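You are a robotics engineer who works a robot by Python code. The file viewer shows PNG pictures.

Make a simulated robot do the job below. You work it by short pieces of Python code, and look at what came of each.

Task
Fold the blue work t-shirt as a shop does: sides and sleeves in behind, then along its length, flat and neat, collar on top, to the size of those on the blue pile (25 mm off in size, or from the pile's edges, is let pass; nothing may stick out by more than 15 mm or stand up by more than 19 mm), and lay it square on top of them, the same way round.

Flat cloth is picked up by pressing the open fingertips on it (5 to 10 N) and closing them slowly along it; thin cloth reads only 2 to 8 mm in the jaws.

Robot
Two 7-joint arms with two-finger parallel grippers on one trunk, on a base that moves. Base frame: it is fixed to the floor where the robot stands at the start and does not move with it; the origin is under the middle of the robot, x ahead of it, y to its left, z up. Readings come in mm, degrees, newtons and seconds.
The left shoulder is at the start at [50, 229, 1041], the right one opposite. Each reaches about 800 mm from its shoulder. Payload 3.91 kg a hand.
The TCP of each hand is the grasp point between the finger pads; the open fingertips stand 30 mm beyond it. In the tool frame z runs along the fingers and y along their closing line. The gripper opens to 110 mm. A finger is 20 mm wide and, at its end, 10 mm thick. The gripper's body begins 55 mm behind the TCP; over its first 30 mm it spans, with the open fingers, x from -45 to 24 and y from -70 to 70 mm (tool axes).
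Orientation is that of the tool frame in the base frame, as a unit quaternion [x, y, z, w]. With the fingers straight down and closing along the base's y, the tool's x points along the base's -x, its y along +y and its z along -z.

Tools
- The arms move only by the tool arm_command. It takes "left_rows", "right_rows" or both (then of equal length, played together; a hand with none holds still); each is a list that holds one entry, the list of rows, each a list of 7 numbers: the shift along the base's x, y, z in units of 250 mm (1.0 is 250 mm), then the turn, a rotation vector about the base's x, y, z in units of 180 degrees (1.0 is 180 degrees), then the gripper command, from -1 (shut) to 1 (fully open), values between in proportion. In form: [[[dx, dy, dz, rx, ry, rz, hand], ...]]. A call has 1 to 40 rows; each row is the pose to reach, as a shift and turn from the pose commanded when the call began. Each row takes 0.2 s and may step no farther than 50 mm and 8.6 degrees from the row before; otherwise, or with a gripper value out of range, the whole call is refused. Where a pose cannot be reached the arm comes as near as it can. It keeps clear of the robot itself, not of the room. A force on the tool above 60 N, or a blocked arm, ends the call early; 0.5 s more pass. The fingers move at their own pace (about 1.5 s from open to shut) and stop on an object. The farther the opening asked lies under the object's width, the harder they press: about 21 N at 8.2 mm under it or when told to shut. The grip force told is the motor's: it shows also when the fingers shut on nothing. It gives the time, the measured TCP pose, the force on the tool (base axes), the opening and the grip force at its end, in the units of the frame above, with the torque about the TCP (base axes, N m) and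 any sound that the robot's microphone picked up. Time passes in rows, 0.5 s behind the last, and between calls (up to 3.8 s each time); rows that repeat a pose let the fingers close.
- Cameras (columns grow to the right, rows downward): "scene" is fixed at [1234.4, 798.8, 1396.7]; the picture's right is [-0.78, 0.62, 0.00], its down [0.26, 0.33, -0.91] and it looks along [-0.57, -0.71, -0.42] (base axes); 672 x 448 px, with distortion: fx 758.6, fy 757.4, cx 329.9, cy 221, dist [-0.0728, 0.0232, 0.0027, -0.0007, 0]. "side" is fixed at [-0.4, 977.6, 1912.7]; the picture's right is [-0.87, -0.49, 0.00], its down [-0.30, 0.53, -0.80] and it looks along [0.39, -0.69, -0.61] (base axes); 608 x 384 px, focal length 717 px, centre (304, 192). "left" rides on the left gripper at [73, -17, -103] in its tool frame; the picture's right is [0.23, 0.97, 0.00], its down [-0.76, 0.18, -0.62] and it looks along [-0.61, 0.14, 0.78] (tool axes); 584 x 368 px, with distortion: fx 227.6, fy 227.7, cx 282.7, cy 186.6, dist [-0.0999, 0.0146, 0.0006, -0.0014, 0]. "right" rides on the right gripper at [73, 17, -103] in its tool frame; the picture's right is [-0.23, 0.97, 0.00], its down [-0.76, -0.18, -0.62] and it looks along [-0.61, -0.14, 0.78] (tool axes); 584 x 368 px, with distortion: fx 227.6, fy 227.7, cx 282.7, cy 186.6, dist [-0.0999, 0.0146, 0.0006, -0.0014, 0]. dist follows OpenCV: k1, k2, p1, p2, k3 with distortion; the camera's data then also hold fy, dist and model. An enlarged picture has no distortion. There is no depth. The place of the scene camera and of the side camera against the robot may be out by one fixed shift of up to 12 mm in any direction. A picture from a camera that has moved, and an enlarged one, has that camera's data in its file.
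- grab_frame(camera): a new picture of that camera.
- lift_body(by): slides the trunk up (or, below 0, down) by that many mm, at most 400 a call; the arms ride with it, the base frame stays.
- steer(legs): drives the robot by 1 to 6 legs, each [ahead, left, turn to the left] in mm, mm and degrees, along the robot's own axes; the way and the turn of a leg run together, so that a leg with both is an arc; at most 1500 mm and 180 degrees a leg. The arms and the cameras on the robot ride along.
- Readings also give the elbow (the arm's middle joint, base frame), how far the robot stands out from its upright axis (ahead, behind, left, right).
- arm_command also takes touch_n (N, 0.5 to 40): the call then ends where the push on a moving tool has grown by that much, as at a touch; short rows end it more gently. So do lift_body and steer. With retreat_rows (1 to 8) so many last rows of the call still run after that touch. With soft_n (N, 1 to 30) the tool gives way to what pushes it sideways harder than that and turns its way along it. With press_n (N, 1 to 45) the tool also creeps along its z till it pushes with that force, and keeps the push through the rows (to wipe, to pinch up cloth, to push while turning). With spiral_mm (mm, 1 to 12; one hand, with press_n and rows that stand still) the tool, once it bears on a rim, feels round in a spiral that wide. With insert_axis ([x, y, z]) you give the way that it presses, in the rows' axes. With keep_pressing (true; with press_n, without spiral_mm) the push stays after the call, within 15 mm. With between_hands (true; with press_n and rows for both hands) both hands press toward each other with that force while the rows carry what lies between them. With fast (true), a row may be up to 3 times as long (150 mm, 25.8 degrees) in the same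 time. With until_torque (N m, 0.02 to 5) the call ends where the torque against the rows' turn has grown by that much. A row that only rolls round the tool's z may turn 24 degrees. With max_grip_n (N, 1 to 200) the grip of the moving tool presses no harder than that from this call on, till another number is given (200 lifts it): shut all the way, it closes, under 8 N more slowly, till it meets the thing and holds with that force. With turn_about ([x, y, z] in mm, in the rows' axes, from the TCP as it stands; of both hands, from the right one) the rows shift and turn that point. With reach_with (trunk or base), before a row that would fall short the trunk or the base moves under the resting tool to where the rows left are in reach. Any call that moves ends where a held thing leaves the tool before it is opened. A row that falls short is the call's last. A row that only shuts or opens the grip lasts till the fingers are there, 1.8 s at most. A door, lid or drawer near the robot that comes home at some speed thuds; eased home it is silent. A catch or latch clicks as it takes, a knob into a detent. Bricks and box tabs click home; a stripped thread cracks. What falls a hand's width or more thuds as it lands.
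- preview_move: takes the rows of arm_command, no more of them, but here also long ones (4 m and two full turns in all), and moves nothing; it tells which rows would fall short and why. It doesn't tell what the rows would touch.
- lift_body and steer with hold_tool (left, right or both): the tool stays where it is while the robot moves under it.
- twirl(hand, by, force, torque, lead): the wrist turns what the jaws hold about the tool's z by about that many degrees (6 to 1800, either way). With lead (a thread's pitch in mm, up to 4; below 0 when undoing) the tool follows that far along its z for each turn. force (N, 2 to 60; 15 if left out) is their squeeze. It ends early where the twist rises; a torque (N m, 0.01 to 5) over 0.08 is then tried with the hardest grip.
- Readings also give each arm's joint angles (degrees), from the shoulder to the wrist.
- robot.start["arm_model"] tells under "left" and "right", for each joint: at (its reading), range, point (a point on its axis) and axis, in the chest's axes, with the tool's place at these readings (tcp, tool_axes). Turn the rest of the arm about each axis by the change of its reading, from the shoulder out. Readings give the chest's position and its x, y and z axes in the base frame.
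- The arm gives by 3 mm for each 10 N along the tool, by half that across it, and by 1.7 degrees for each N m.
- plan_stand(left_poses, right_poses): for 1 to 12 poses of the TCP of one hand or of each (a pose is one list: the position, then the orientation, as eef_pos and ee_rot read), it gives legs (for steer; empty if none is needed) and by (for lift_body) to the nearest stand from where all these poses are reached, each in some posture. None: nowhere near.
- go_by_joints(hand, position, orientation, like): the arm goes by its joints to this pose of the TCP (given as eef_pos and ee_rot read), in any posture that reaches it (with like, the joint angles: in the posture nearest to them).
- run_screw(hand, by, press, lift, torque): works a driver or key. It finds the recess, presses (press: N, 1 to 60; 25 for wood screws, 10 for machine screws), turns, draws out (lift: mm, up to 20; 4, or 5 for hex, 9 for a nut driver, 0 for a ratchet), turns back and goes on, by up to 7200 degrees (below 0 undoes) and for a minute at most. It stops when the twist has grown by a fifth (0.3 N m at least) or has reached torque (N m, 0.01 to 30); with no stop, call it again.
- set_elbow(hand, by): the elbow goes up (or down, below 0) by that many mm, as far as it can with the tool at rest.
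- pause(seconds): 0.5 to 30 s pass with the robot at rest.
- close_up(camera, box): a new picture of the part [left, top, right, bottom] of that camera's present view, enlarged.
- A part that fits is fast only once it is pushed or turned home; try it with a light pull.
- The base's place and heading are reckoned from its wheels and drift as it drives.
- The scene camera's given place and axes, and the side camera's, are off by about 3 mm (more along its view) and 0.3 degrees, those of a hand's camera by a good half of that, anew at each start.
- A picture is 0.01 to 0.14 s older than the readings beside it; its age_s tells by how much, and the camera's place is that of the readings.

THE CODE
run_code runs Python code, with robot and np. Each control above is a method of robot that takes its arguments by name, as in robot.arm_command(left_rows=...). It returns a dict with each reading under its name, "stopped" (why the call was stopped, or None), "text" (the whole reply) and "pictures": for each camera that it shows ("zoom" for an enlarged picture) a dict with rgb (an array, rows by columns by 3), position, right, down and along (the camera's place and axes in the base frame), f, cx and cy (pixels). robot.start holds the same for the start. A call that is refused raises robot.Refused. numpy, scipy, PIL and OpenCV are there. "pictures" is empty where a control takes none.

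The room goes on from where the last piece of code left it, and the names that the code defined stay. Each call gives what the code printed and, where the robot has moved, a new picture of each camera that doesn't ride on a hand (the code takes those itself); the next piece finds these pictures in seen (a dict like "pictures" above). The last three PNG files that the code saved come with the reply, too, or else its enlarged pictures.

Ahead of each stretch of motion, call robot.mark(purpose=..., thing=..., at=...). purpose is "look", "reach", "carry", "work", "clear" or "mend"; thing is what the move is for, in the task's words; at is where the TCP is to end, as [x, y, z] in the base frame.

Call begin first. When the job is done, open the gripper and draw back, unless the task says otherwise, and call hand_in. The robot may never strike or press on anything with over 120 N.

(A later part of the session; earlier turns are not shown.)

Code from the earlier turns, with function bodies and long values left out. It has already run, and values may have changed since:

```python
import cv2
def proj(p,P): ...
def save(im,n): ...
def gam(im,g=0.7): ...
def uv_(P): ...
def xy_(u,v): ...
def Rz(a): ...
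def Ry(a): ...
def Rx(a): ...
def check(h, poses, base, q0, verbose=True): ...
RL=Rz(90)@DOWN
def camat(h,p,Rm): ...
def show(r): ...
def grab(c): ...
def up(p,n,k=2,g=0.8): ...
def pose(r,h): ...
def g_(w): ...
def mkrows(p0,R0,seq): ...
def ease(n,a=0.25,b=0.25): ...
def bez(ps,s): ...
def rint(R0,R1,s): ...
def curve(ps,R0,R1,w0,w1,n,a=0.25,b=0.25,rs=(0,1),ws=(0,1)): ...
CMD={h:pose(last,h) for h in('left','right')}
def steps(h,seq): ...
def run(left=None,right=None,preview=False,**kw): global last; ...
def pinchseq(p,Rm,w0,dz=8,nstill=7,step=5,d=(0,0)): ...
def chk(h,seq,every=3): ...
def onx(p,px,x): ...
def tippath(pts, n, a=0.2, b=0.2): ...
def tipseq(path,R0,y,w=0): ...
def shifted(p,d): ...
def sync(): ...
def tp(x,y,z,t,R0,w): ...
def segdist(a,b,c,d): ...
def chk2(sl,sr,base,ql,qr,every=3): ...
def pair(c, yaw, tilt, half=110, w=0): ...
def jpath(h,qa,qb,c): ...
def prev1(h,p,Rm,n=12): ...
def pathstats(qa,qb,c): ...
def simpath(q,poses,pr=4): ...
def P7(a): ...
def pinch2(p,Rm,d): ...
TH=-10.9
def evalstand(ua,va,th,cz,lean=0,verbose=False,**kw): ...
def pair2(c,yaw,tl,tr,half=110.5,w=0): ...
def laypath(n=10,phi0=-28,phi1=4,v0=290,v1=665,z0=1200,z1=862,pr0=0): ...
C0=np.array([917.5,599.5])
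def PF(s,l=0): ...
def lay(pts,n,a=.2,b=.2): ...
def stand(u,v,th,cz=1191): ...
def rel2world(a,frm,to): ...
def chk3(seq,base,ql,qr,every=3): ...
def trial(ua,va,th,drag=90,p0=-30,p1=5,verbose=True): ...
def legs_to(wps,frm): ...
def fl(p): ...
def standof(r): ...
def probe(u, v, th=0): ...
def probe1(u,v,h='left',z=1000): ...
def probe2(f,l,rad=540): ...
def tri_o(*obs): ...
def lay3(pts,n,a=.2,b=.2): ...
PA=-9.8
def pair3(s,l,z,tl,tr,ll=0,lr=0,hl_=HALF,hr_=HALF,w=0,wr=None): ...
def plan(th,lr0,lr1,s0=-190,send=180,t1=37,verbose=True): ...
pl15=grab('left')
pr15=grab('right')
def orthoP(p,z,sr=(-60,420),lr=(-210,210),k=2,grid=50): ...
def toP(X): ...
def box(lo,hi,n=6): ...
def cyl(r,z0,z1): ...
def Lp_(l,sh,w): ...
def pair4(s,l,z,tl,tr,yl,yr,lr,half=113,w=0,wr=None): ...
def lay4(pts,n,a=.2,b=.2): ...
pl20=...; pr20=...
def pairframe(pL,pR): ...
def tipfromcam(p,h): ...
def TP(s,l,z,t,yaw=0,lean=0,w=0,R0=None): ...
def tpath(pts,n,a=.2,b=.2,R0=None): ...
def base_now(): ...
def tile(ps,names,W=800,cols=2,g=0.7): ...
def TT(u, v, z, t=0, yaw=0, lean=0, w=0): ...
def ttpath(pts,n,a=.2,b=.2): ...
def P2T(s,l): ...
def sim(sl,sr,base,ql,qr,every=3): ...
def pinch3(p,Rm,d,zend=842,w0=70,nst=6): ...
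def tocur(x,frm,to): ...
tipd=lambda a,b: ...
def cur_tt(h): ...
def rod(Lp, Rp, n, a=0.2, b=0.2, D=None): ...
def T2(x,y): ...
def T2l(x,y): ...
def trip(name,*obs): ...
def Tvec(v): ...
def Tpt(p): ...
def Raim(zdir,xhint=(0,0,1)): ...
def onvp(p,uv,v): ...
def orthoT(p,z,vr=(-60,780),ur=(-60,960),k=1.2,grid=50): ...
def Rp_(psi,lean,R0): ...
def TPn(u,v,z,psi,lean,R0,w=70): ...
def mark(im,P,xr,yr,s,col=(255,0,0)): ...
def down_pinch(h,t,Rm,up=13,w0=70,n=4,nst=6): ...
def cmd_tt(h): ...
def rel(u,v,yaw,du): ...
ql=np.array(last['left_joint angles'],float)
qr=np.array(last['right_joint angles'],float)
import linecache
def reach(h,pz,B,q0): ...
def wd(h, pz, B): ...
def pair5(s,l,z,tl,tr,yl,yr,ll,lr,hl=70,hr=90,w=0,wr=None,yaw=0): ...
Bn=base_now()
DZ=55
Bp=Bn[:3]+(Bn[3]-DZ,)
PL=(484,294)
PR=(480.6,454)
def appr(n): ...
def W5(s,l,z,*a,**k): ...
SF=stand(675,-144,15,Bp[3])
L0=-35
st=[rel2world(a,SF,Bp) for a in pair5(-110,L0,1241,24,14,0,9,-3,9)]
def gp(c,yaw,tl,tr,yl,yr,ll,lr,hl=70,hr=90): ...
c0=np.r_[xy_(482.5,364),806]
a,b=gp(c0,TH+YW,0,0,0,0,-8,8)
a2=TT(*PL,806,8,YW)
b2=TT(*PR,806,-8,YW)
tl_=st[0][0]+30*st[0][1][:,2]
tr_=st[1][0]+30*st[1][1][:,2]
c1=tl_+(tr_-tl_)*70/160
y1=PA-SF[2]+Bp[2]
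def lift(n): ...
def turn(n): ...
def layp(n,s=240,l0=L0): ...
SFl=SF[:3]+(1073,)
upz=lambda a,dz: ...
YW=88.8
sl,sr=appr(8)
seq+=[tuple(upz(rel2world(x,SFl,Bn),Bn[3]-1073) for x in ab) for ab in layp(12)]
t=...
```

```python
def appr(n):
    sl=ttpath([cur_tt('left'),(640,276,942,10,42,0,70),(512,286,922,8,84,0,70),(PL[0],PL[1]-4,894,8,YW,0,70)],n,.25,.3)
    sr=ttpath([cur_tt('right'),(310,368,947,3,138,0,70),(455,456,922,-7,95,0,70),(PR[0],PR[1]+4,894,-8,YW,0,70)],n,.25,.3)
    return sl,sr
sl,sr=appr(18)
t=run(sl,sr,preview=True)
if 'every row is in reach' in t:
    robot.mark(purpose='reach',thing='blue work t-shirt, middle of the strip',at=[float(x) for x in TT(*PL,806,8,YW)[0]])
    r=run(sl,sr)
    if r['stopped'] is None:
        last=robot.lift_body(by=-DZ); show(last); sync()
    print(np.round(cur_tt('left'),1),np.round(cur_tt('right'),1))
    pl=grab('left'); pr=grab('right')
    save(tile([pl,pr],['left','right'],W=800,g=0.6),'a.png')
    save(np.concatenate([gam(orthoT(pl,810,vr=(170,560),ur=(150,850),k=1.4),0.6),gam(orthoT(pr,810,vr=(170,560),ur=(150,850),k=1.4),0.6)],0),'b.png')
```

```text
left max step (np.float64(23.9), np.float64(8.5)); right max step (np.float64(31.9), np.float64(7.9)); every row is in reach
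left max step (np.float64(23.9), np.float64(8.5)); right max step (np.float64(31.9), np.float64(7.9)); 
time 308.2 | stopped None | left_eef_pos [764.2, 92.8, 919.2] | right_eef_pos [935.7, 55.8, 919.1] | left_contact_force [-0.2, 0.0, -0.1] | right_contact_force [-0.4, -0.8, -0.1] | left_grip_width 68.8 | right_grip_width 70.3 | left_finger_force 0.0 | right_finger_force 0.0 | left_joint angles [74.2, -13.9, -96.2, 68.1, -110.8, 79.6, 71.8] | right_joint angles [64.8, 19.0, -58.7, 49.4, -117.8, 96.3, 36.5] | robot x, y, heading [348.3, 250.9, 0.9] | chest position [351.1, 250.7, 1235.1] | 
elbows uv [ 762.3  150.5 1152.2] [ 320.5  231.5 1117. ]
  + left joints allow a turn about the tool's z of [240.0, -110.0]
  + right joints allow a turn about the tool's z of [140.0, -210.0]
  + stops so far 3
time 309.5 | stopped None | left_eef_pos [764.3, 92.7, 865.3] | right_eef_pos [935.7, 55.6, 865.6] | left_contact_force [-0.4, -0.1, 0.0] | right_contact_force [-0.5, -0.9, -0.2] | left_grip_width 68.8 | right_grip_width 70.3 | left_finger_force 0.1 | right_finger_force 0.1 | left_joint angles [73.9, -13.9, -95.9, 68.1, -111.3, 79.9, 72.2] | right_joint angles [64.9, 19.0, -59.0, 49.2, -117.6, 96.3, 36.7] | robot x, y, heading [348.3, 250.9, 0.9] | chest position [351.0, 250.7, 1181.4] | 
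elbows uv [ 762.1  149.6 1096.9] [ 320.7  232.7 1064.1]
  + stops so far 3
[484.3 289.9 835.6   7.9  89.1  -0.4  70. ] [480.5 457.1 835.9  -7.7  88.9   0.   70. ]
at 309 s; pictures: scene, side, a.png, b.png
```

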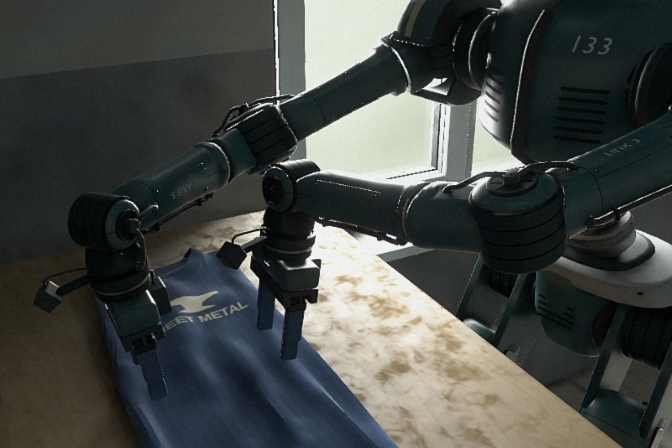

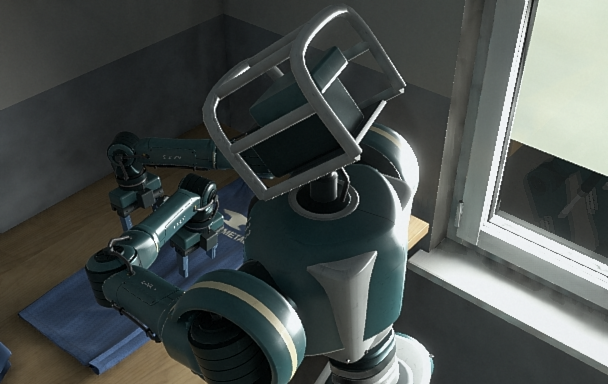

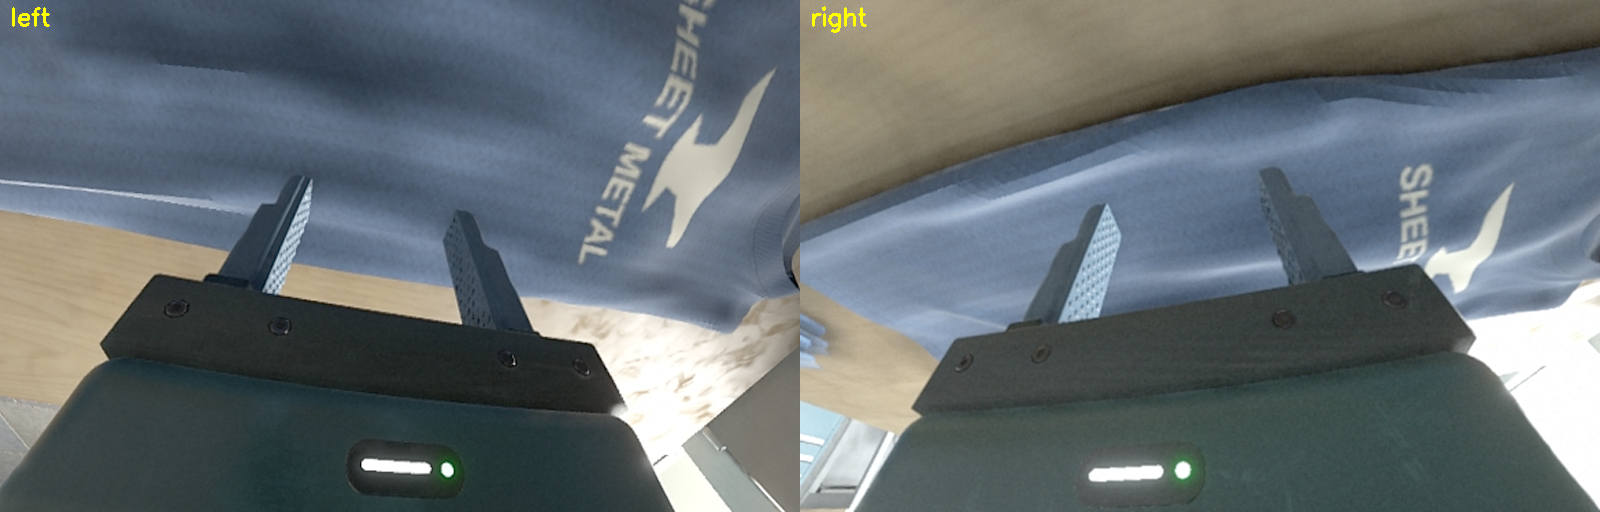

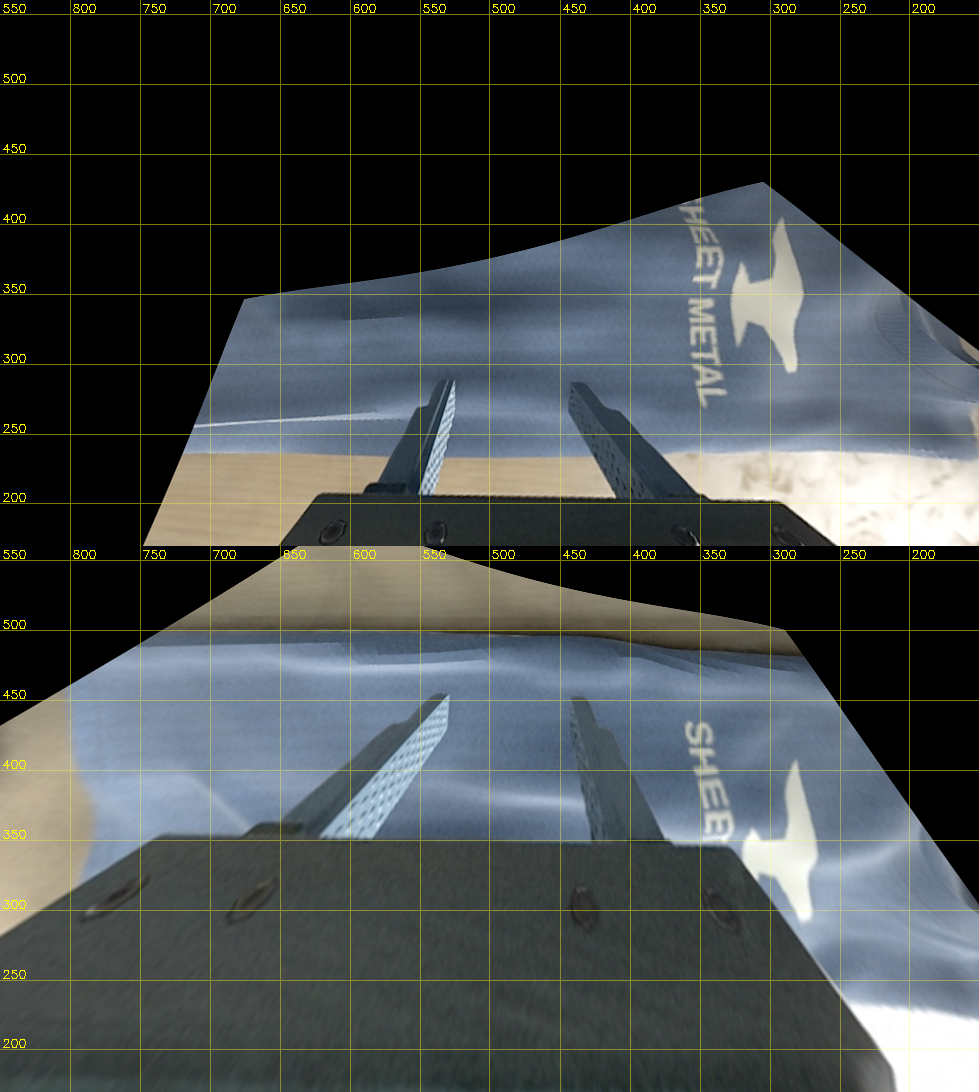

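```python
def pp(h):
    p,Rm=CMD[h]; d=Rm[:,2]*(p[2]-843)/(-Rm[2,2])
    return pinch3(p,Rm,d,zend=843,w0=70,nst=6)
sl=pp('left'); sr=pp('right'); print(len(sl),len(sr))
robot.mark(purpose='reach',thing='blue work t-shirt, middle of the strip',at=[float(x) for x in TT(*PL,806,8,YW)[0]])
r=run(sl,sr,press_n=8)
print(np.round(cur_tt('left'),1),np.round(cur_tt('right'),1))
pl=grab('left'); pr=grab('right')
save(tile([pl,pr],['left','right'],W=800,g=0.6),'a.png')
z1=robot.close_up(camera='scene',box=[60,215,410,448])['pictures']['zoom']
save(cv2.resize(gam(z1['rgb'],0.5),None,fx=1.6,fy=1.6,interpolation=cv2.INTER_CUBIC),'b.png')
```

```text
17 17
left max step (np.float64(11.3), 0); right max step (np.float64(11.5), 0); 
time 314.8 | stopped None | left_eef_pos [768.6, 90.9, 834.4] | right_eef_pos [931.7, 57.4, 833.9] | left_contact_force [0.3, -0.6, 8.1] | right_contact_force [-0.5, -0.7, 8.5] | left_grip_width 7.8 | right_grip_width 9.1 | left_finger_force 12.6 | right_finger_force 18.9 | left_joint angles [70.9, -15.1, -98.1, 63.5, -113.0, 76.1, 69.9] | right_joint angles [62.6, 18.0, -60.1, 46.7, -118.2, 92.3, 35.6] | robot x, y, heading [348.3, 250.9, 0.9] | chest position [350.0, 251.3, 1181.5] | 
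elbows uv [ 753.8  144.1 1081.9] [ 324.7  227.6 1051.9]
  + left_mean force [-0.53, 0.5, 7.47]
  + right_mean force [-0.09, -1.19, 7.69]
  + left joints allow a turn about the tool's z of [240.0, -110.0]
  + right joints allow a turn about the tool's z of [140.0, -210.0]
  + stops so far 3
[483.2 294.7 804.7   8.2  88.6  -0.6   0. ] [481.5 453.  804.2  -7.5  89.    0.    0. ]
at 315 s; pictures: scene, side, a.png, b.png
```

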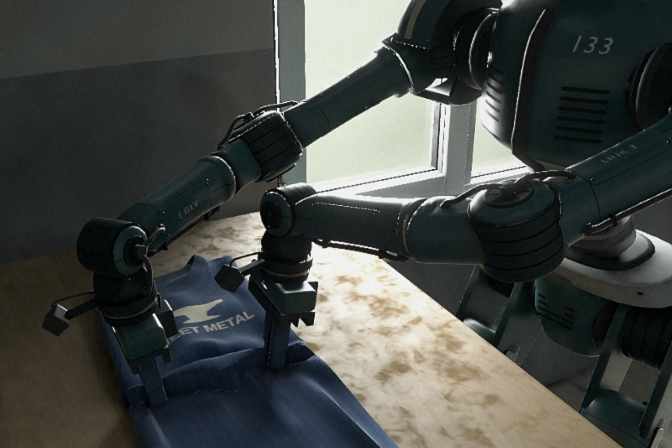

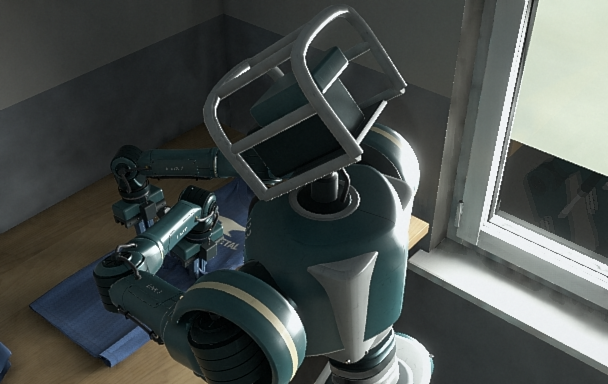

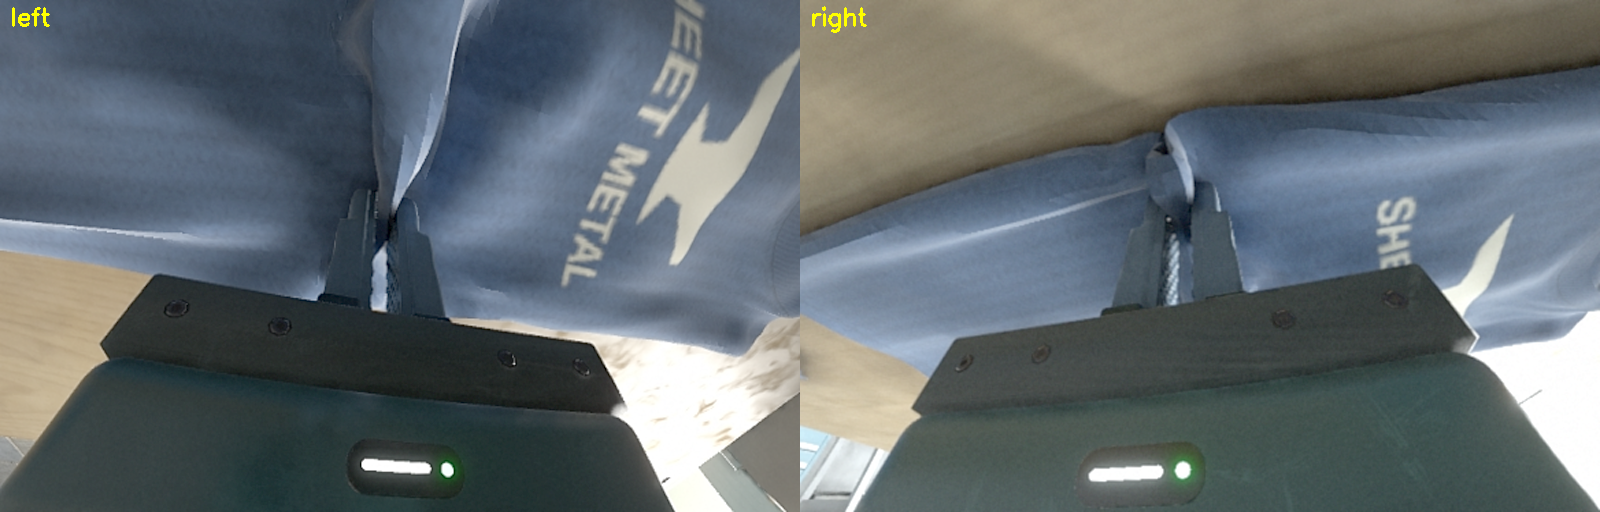

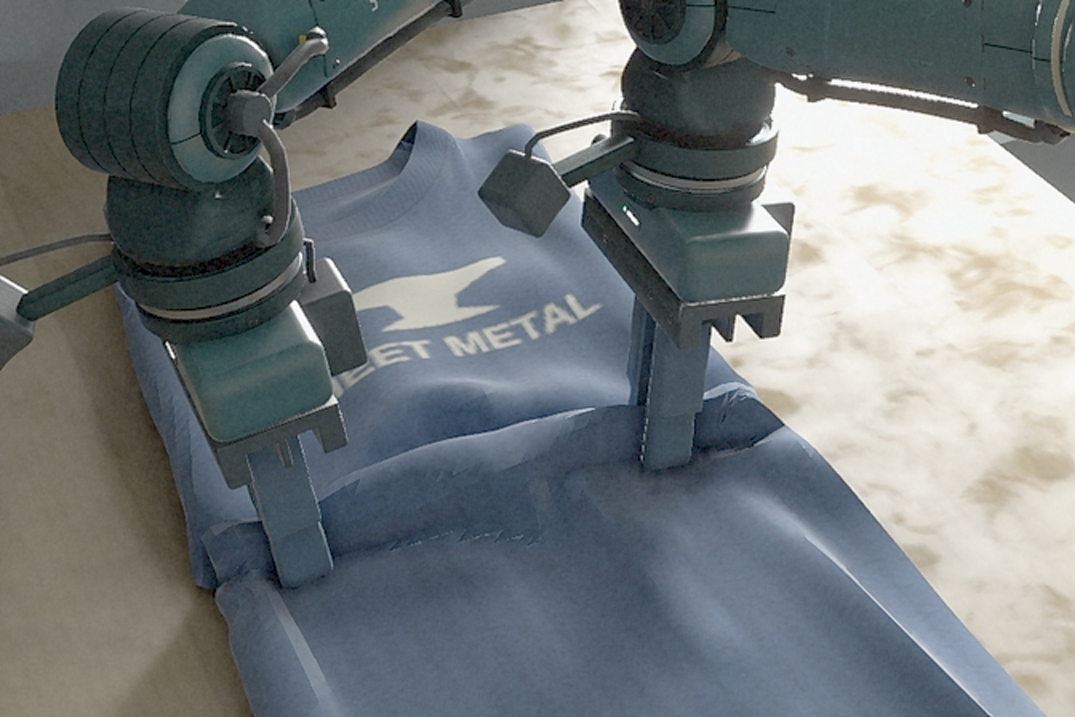

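```python
c0=np.r_[xy_(482.5,364.3),804.5]
def gp2(x): return gp(x[:3],*x[3:])
pts=[(*c0,TH+89.2,0,0,0,0,-8.2,7.5,69.6,88.7),(*c0[:2],950,TH+89,0,0,0,0,-8.5,6.5,71,90),(*c0[:2],1140,TH+88.8,0,0,0,0,-10,4,71.5,90.5),(*c0[:2],1178,TH+88.8,0,0,0,0,-10,4,71.5,90.5)]
S=[gp2(x) for x in tippath(pts,22,.2,.25)]
sl=[a for a,b in S]; sr=[b for a,b in S]
t=run(sl,sr,preview=True)
if 'every row is in reach' in t:
    robot.mark(purpose='work',thing='blue work t-shirt: fold along its length',at=[float(x) for x in sl[-1][0]])
    r=run(sl,sr)
    for h in('left','right'):
        p,Rm=pose(r,h); print(h,uv_(p+30*Rm[:,2]))
    pl=grab('left'); pr=grab('right')
    save(tile([pl,pr],['left','right'],W=800,g=0.6),'a.png')
    z1=robot.close_up(camera='scene',box=[0,100,480,420])['pictures']['zoom']
    save(cv2.resize(gam(z1['rgb'],0.5),None,fx=1.6,fy=1.6,interpolation=cv2.INTER_CUBIC),'b.png')
```

```text
left max step (np.float64(21.9), np.float64(0.7)); right max step (np.float64(21.9), np.float64(0.4)); every row is in reach
left max step (np.float64(21.9), np.float64(0.7)); right max step (np.float64(21.9), np.float64(0.4)); 
time 319.5 | stopped None | left_eef_pos [766.7, 93.4, 1203.0] | right_eef_pos [930.7, 55.7, 1203.3] | left_contact_force [-0.3, 0.2, -1.0] | right_contact_force [-0.4, -0.6, -1.3] | left_grip_width 6.6 | right_grip_width 7.9 | left_finger_force 9.5 | right_finger_force 16.3 | left_joint angles [116.2, -16.0, -81.0, 58.8, -77.4, 99.9, 65.2] | right_joint angles [113.5, 19.1, -95.4, 43.5, -73.1, 110.9, 39.5] | robot x, y, heading [348.3, 250.9, 0.9] | chest position [351.3, 250.7, 1179.8] | 
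elbows uv [ 747.2  130.1 1311.9] [ 322.7  232.2 1297.1]
  + left joints allow a turn about the tool's z of [40.0, -110.0]
  + right joints allow a turn about the tool's z of [130.0, -210.0]
  + stops so far 3
left [ 485.5  292.9 1173.4]
right [ 479.7  453.9 1173.4]
at 320 s; pictures: scene, side, a.png, b.png
```

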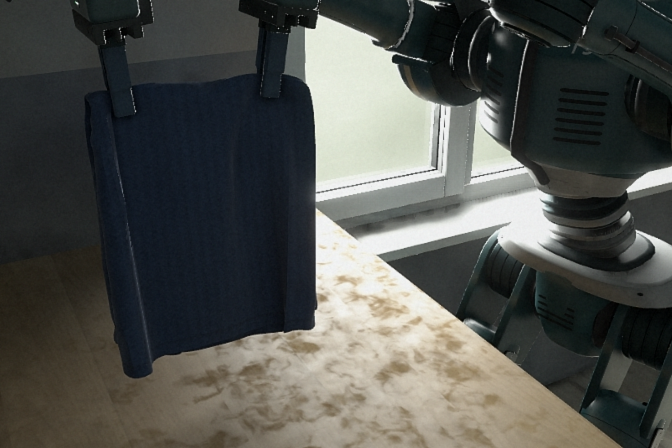

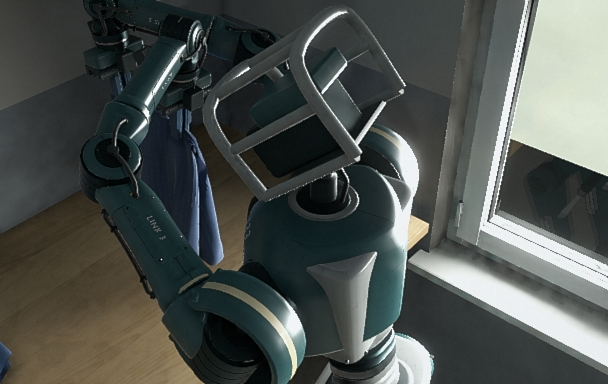

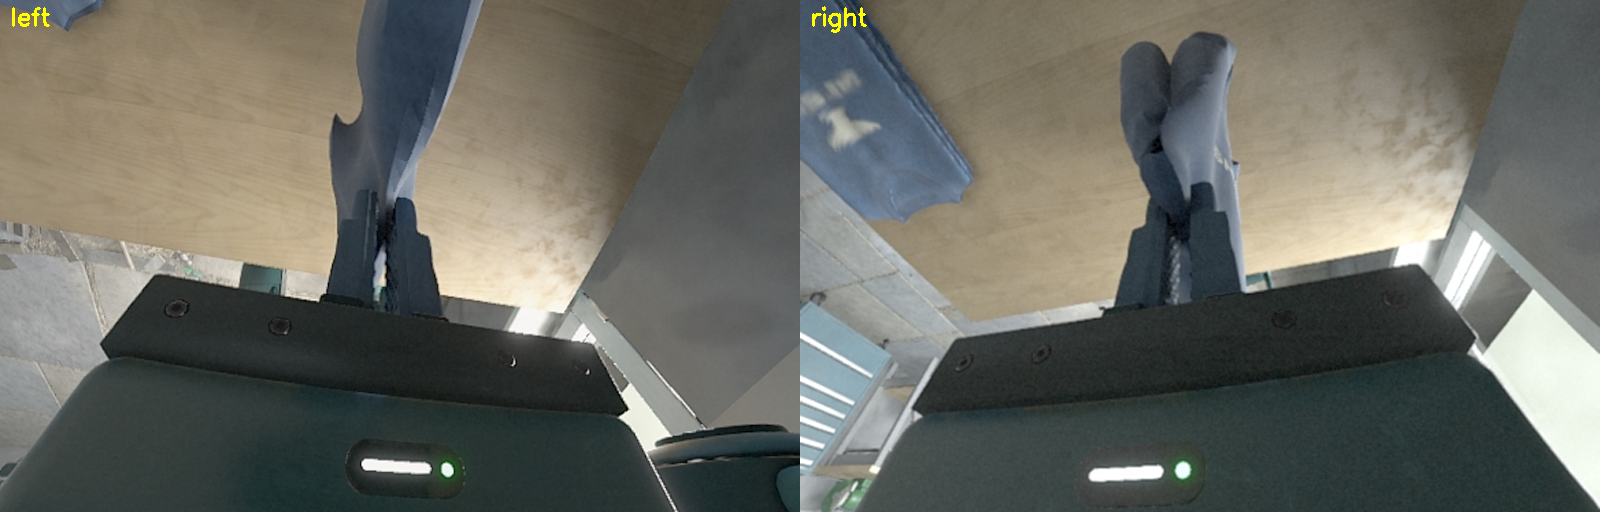

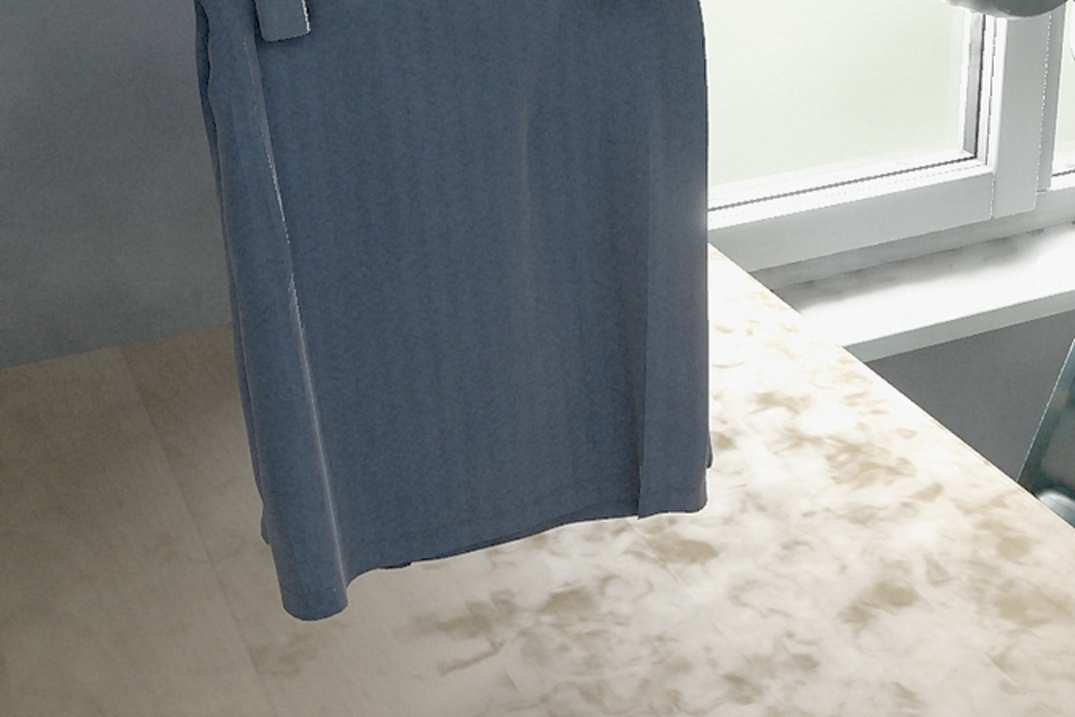

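```python
def orthoV(p,u,vr=(180,560),zr=(790,1230),k=2.2):
    H=int((zr[1]-zr[0])*k);W=int((vr[1]-vr[0])*k)
    zs=zr[1]-(np.arange(H)+.5)/k; vs=vr[1]-(np.arange(W)+.5)/k
    Z,V=np.meshgrid(zs,vs,indexing='ij')
    o=xy_(u,0); dv=xy_(u,1)-o
    P=np.c_[o[0]+dv[0]*V.ravel(),o[1]+dv[1]*V.ravel(),Z.ravel()]
    q=proj(p,P)
    im=np.ascontiguousarray(cv2.remap(p['rgb'],q[:,0].reshape(H,W).astype('f4'),q[:,1].reshape(H,W).astype('f4'),cv2.INTER_CUBIC))
    im=np.ascontiguousarray(gam(im,0.5))
    for z in range(800,zr[1],50):
        r_=int((zr[1]-z)*k); cv2.line(im,(0,r_),(W,r_),(255,255,0),1); cv2.putText(im,str(z),(2,r_-2),0,0.4,(255,255,0),1)
    for v in range(200,vr[1],50):
        c=int((vr[1]-v)*k); cv2.line(im,(c,0),(c,H),(255,255,0),1); cv2.putText(im,str(v),(c+2,12),0,0.4,(255,255,0),1)
    return im
z1=robot.close_up(camera='scene',box=[0,50,510,390])['pictures']['zoom']
save(orthoV(z1,490),'a.png')
z2=robot.close_up(camera='side',box=[60,60,380,290])['pictures']['zoom']
save(cv2.resize(gam(z2['rgb'],0.6),None,fx=2,fy=2,interpolation=cv2.INTER_CUBIC),'b.png')
```

```text
at 320 s; pictures: a.png, b.png
```

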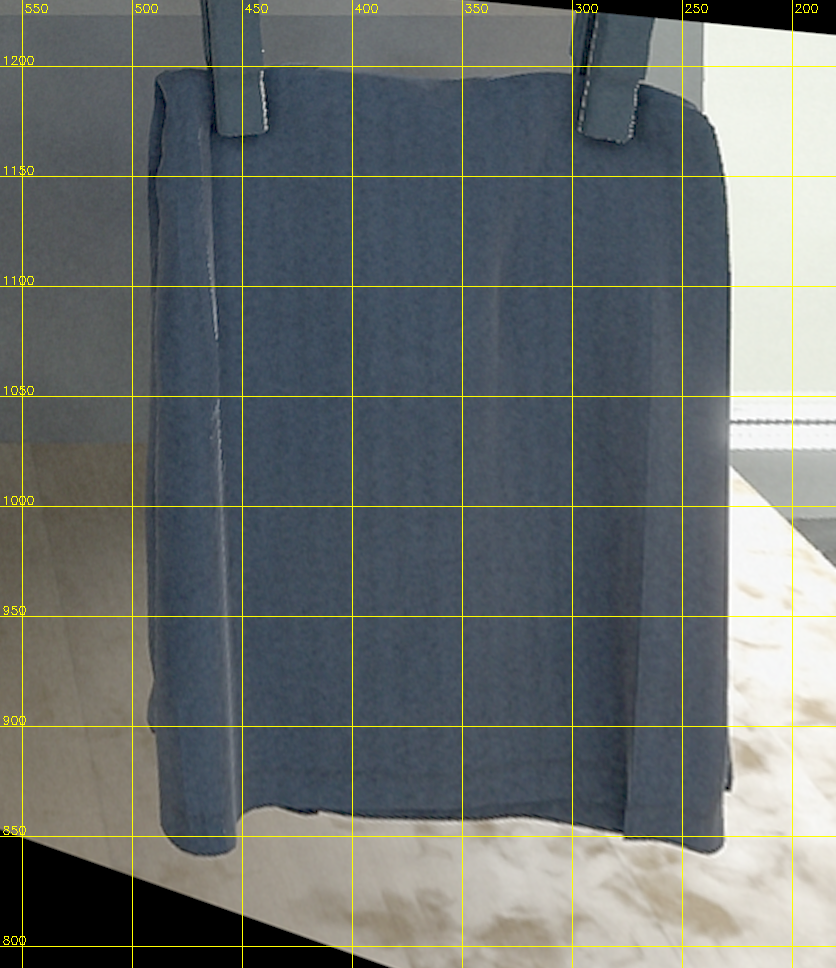

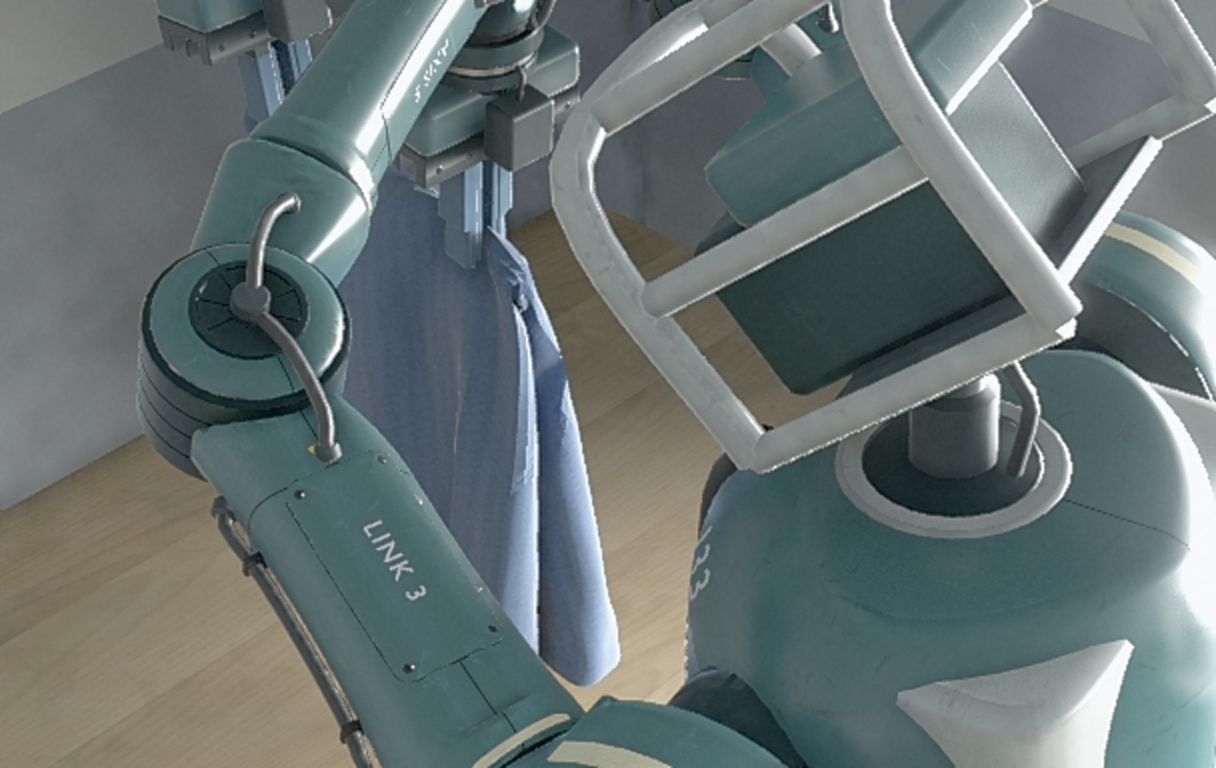

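```python
sync(); Bp=base_now(); print(Bp,uv_(np.r_[Bp[:2],0]))
SF=stand(675,-144,15,Bp[3]); ZT=1133+(Bp[3]-1073)
HL,HR=72,89.5
st=[rel2world(a,SF,Bp) for a in pair5(-112,L0,ZT,24,14,0,12,-3,10,HL,HR)]
tl_=st[0][0]+30*st[0][1][:,2]; tr_=st[1][0]+30*st[1][1][:,2]; c1=tl_+(tr_-tl_)*HL/(HL+HR); y1=PA-SF[2]+Bp[2]
a_=CMD['left'][0]+30*CMD['left'][1][:,2]; b_=CMD['right'][0]+30*CMD['right'][1][:,2]
p0=a_+(b_-a_)*HL/(HL+HR); d_=a_-b_; y0=np.degrees(np.arctan2(-d_[0],d_[1])); print(np.linalg.norm(d_),y0-TH,y1-TH)
S=[]
for e in ease(26,.3,.3):
    c=bez([p0,(p0+c1)/2+[0,0,20],c1],e); x=np.array([y0,0,0,TH+88.8-y0,TH+88.8-y0,-10,4.])*(1-e)+e*np.array([y1,24,14,0,12,-3,10])
    S.append(gp(c,*x,HL,HR))
sl=[a for a,b in S]; sr=[b for a,b in S]
legs=legs_to([SF],Bp); print(legs)
t=run(sl,sr,preview=True)
if 'every row is in reach' in t:
    robot.mark(purpose='carry',thing='blue work t-shirt',at=[float(x) for x in pair5(240,L0,864,46,45,4,14,0,13)[0][0]])
    r=run(sl,sr)
    if r['stopped'] is None:
        last=robot.steer(legs=legs); show(last); sync()
    print({h:toP(CMD[h][0]+30*CMD[h][1][:,2]) for h in CMD}, uv_(np.r_[base_now()[:2],0]), base_now()[2]-TH)
    pl=grab('left'); pr=grab('right')
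    save(tile([pl,pr],['left','right'],W=900,g=0.6),'a.png')
    zr=robot.close_up(camera='right',box=[90,20,330,180])['pictures']['zoom']
    save(np.concatenate([gam(orthoP(zr,828,sr=(-60,440),lr=(-220,220),k=1.6),0.6),gam(orthoP(pl,828,sr=(-60,440),lr=(-220,220),k=1.6),0.6)],1),'b.png')
```

```text
(351.3, 250.7, 0.9, 1179.8) [ 561.5 -149.6    0. ]
161.16800764962258 87.94163108866609 -2.0999999999999996
[[31.7, 109.1, 3.2]]
left max step (np.float64(25.8), np.float64(5.1)); right max step (np.float64(22.5), np.float64(4.4)); every row is in reach
left max step (np.float64(25.8), np.float64(5.1)); right max step (np.float64(22.5), np.float64(4.4)); 
time 326.1 | stopped None | left_eef_pos [790.6, 523.6, 1267.0] | right_eef_pos [758.8, 358.0, 1268.2] | left_contact_force [-0.3, 0.0, -0.9] | right_contact_force [-0.4, -0.2, -1.5] | left_grip_width 6.4 | right_grip_width 7.5 | left_finger_force 9.4 | right_finger_force 15.1 | left_joint angles [120.8, 58.2, -79.3, 101.1, -75.7, 100.2, -56.9] | right_joint angles [132.1, 0.5, -91.9, 74.3, -60.2, 86.9, 166.7] | robot x, y, heading [348.3, 250.9, 0.9] | chest position [351.3, 250.8, 1180.2] | 
elbows uv [1075.1  -49.3 1276.1] [ 411.2  168.2 1388.2]
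  + left joints allow a turn about the tool's z of [110.0, -230.0]
  + right joints allow a turn about the tool's z of [30.0, -340.0]
  + stops so far 3
time 328.3 | stopped None | left_eef_pos [802.4, 655.9, 1267.0] | right_eef_pos [779.9, 489.1, 1268.2] | left_contact_force [-0.3, -0.2, -1.2] | right_contact_force [-0.3, -0.4, -1.5] | left_grip_width 6.4 | right_grip_width 7.5 | left_finger_force 10.2 | right_finger_force 15.4 | left_joint angles [120.8, 58.2, -79.3, 101.1, -75.7, 100.2, -56.9] | right_joint angles [132.2, 0.5, -91.9, 74.3, -60.2, 86.9, 166.8] | robot x, y, heading [373.3, 358.7, 3.9] | chest position [378.9, 359.7, 1180.1] | 
elbows uv [1192.2  -70.6 1276. ] [ 541.5  181.9 1388.1]
  + stops so far 3
{'left': array([-110.9,   34.2, 1239.6]), 'right': array([-110.9, -125.8, 1239.5])} [ 673.8 -143.1    0. ] 14.8
at 330 s; pictures: scene, side, a.png, b.png
```

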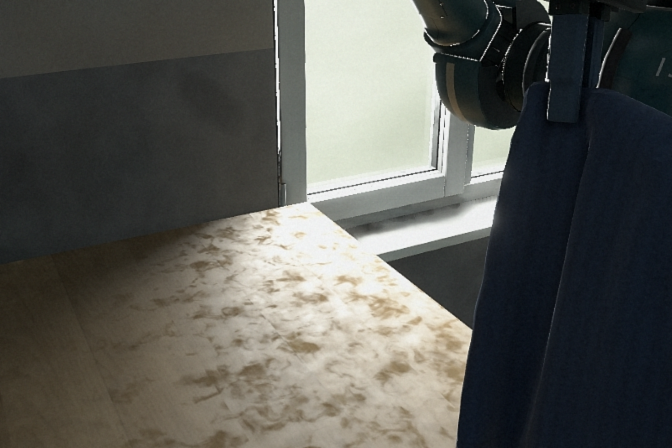

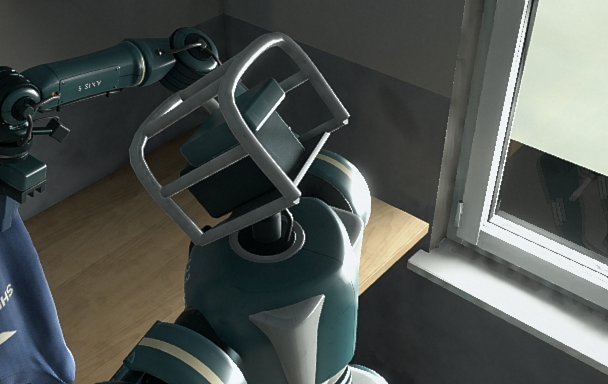

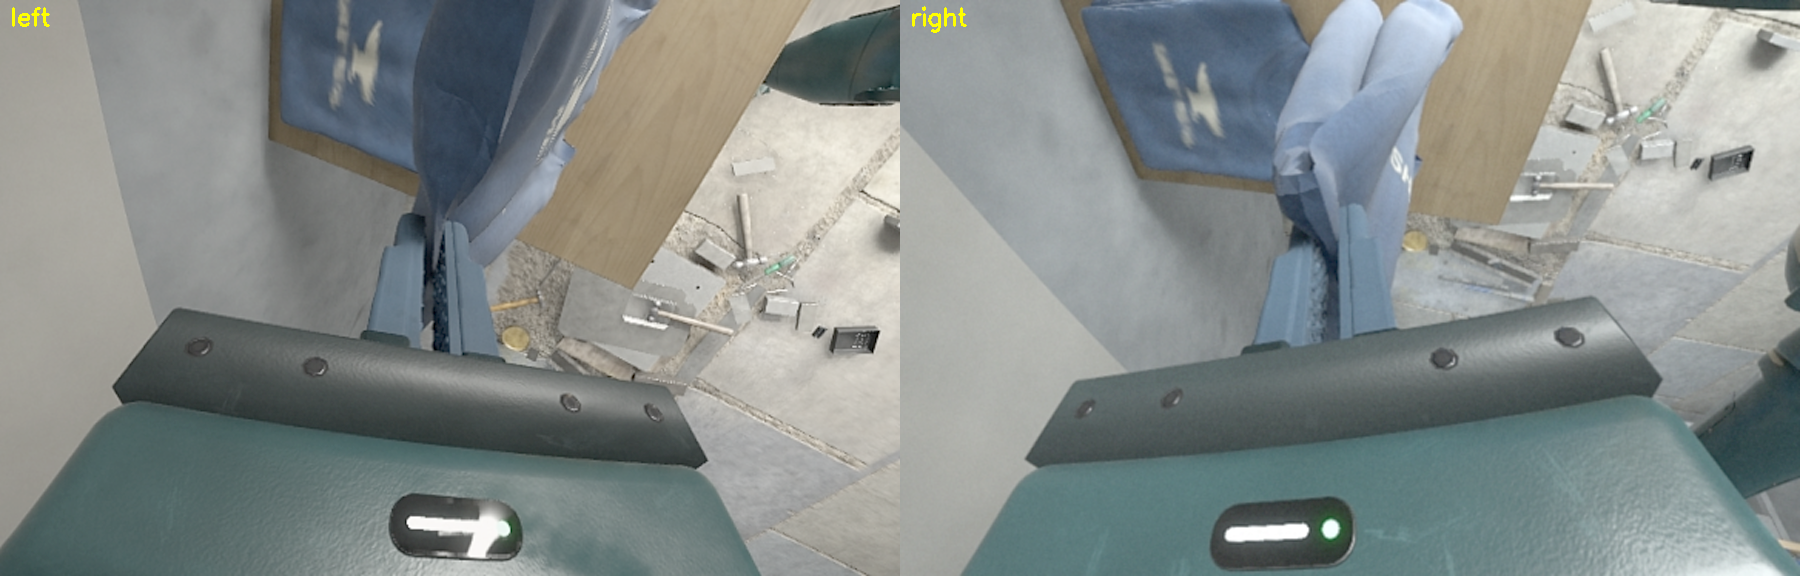

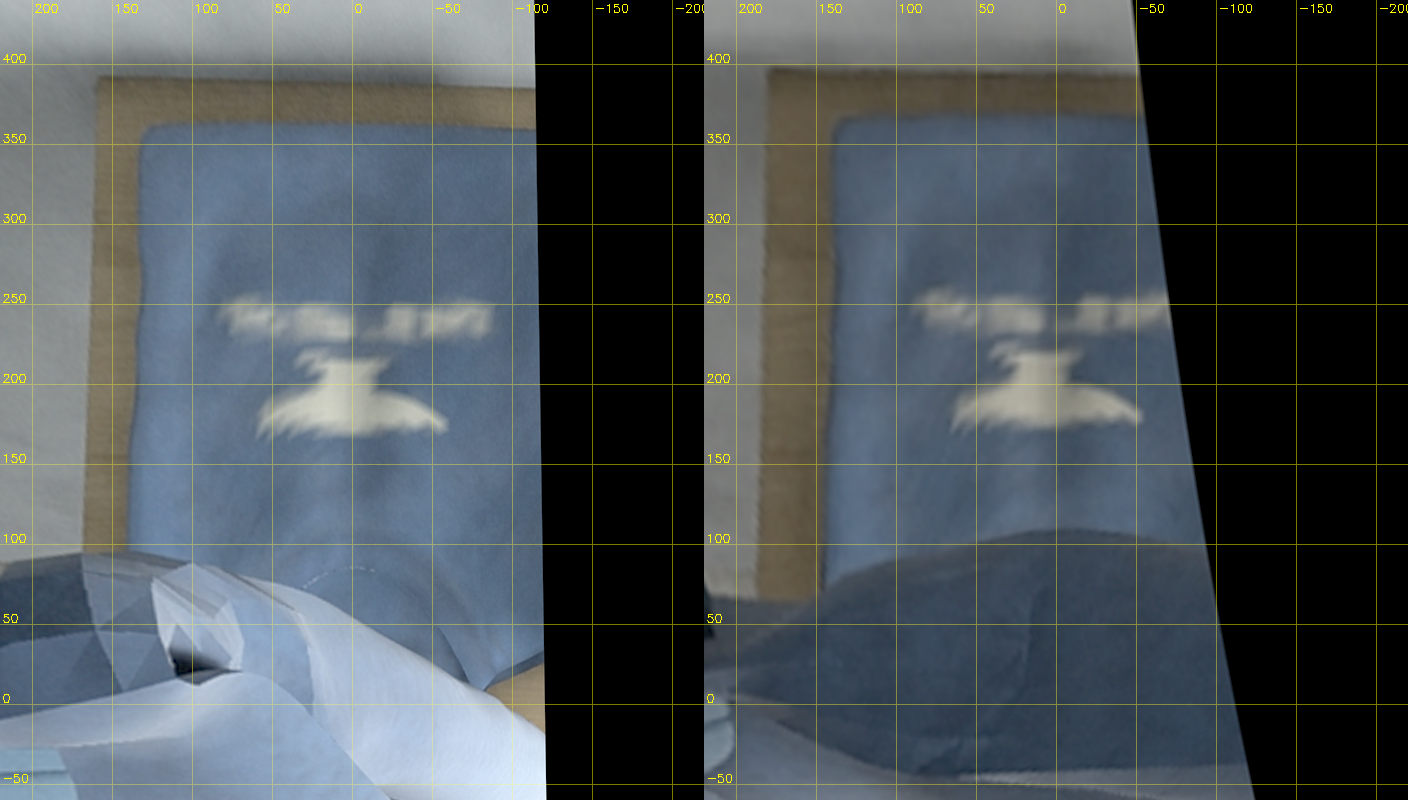

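```python
prH=pr; plH=pl
zr=robot.close_up(camera='right',box=[100,0,290,125])['pictures']['zoom']; zrH=zr
kw=dict(sr=(-40,420),lr=(-200,200),k=1.3)
ims=[gam(orthoP(p,830,**kw),0.6) for p in(zr,pr20,pr15)]
ims2=[gam(orthoP(p,830,**kw),0.6) for p in(pl,pl20,pl15)]
save(np.concatenate([np.concatenate(ims,1),np.concatenate(ims2,1)],0),'a.png')
for p in(zr,pr20,pr15): print(toP(p['position']))
```

```text
[-135.9 -226.2 1350.8]
[-147.5 -257.1 1311.8]
[-201.7 -210.  1307.5]
at 330 s; pictures: a.png
```

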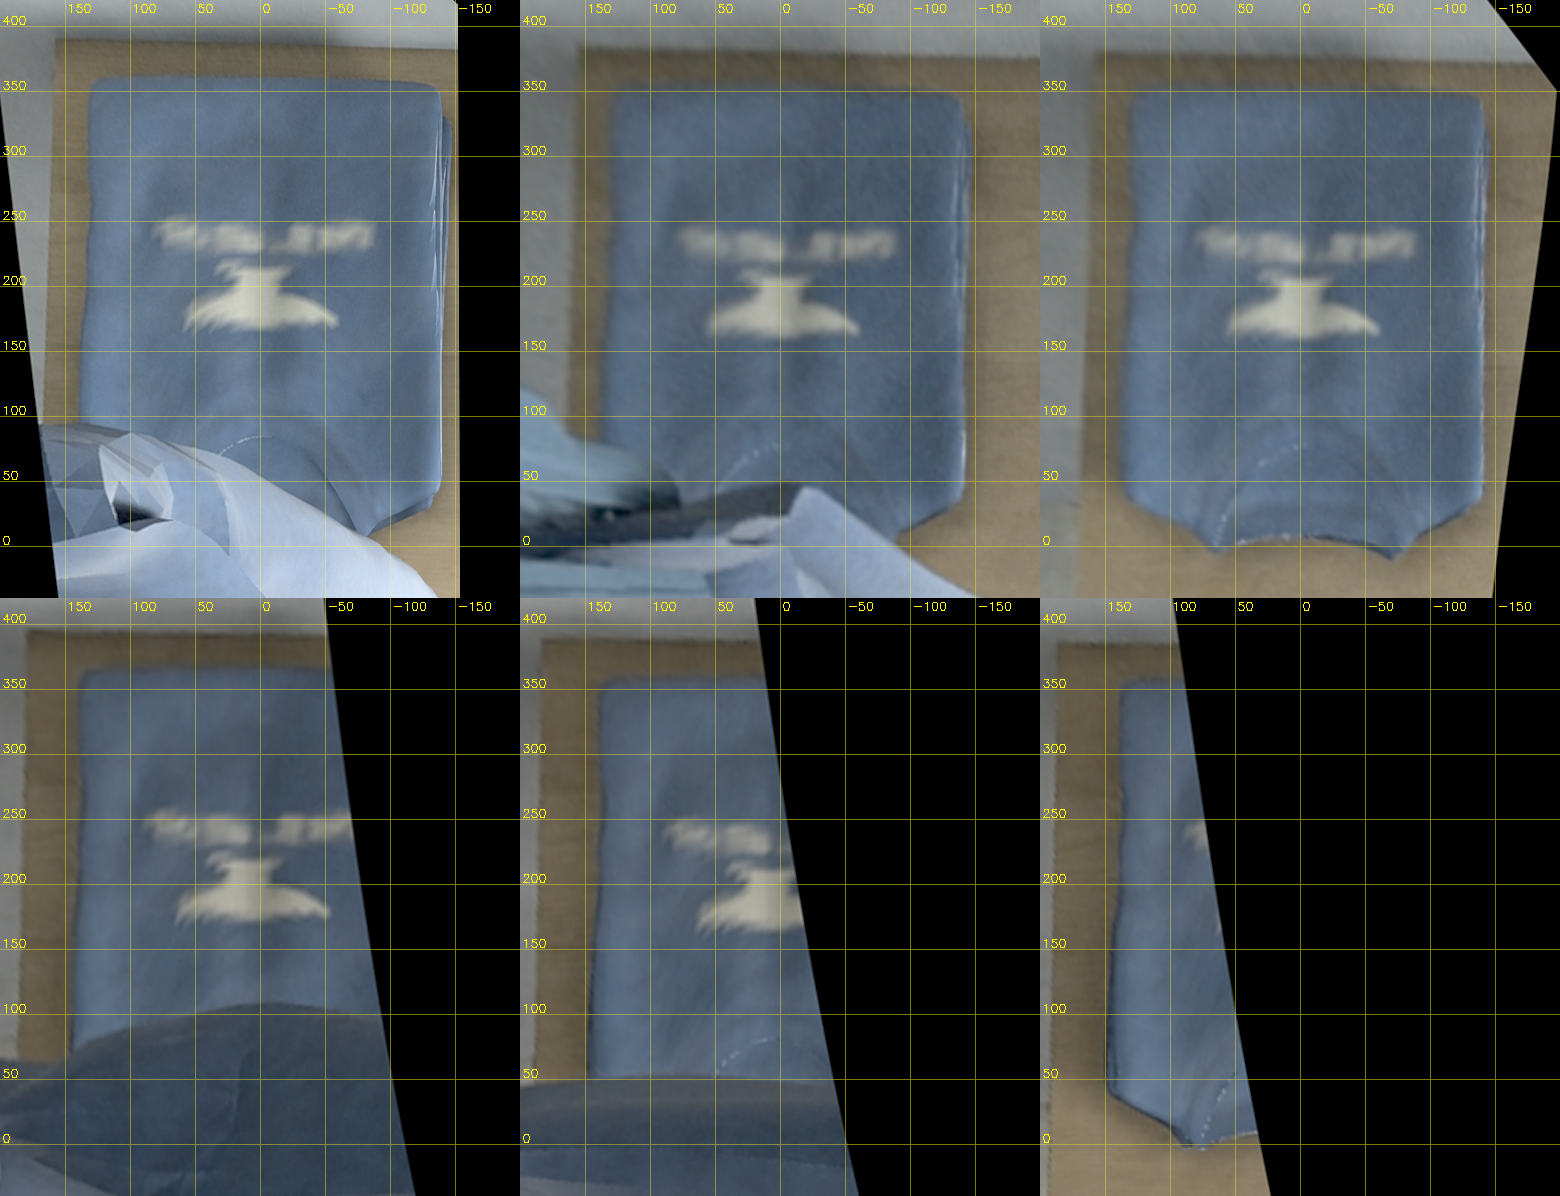

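```python
C0_old=C0.copy(); C0=PF(8,0)
tips={h:toP(CMD[h][0]+30*CMD[h][1][:,2]) for h in CMD}; print(tips)
DZ2=base_now()[3]-1073
def lay5(s_end,n,z0):
    a,b=tips['left'],tips['right']; D=np.linalg.norm(a-b); hl=72*D/161.5; hr=D-hl
    pts=[((a[0]+b[0])/2,a[1]-hl,z0,24,14,0,12,-3,10,hl,hr),(-76,-36,1105,26,18,0,12,-3,10,72,89),(-20,-35,1068,30,24,1,12,-2,11,72,89),(s_end-35,-35,886,44,42,4,13,0,12,72,89),(s_end,-35,864,46,45,4,14,0,13,72,89)]
    return [pair5(*x) for x in tippath(pts,n,.2,.2)]
for se in(232,236):
    S=lay5(se,30,tips['left'][2]-DZ2)
    t=robot.preview_move(left_rows=mkrows(*CMD['left'],[upz(a,DZ2) for a,b in S]),right_rows=mkrows(*CMD['right'],[upz(b,DZ2) for a,b in S])); print(se,t['text'])
    print(wd('left',S[-1][0],base_now()[:3]+(1073,)),wd('right',S[-1][1],base_now()[:3]+(1073,)))
```

```text
{'left': array([-118.9,   34.2, 1239.6]), 'right': array([-118.9, -125.8, 1239.5])}
232 every row is in reach
592.6341411693054 595.1676559670383
236 every row is in reach
596.5341018930253 598.47858434375
at 330 s; pictures: scene, side
```

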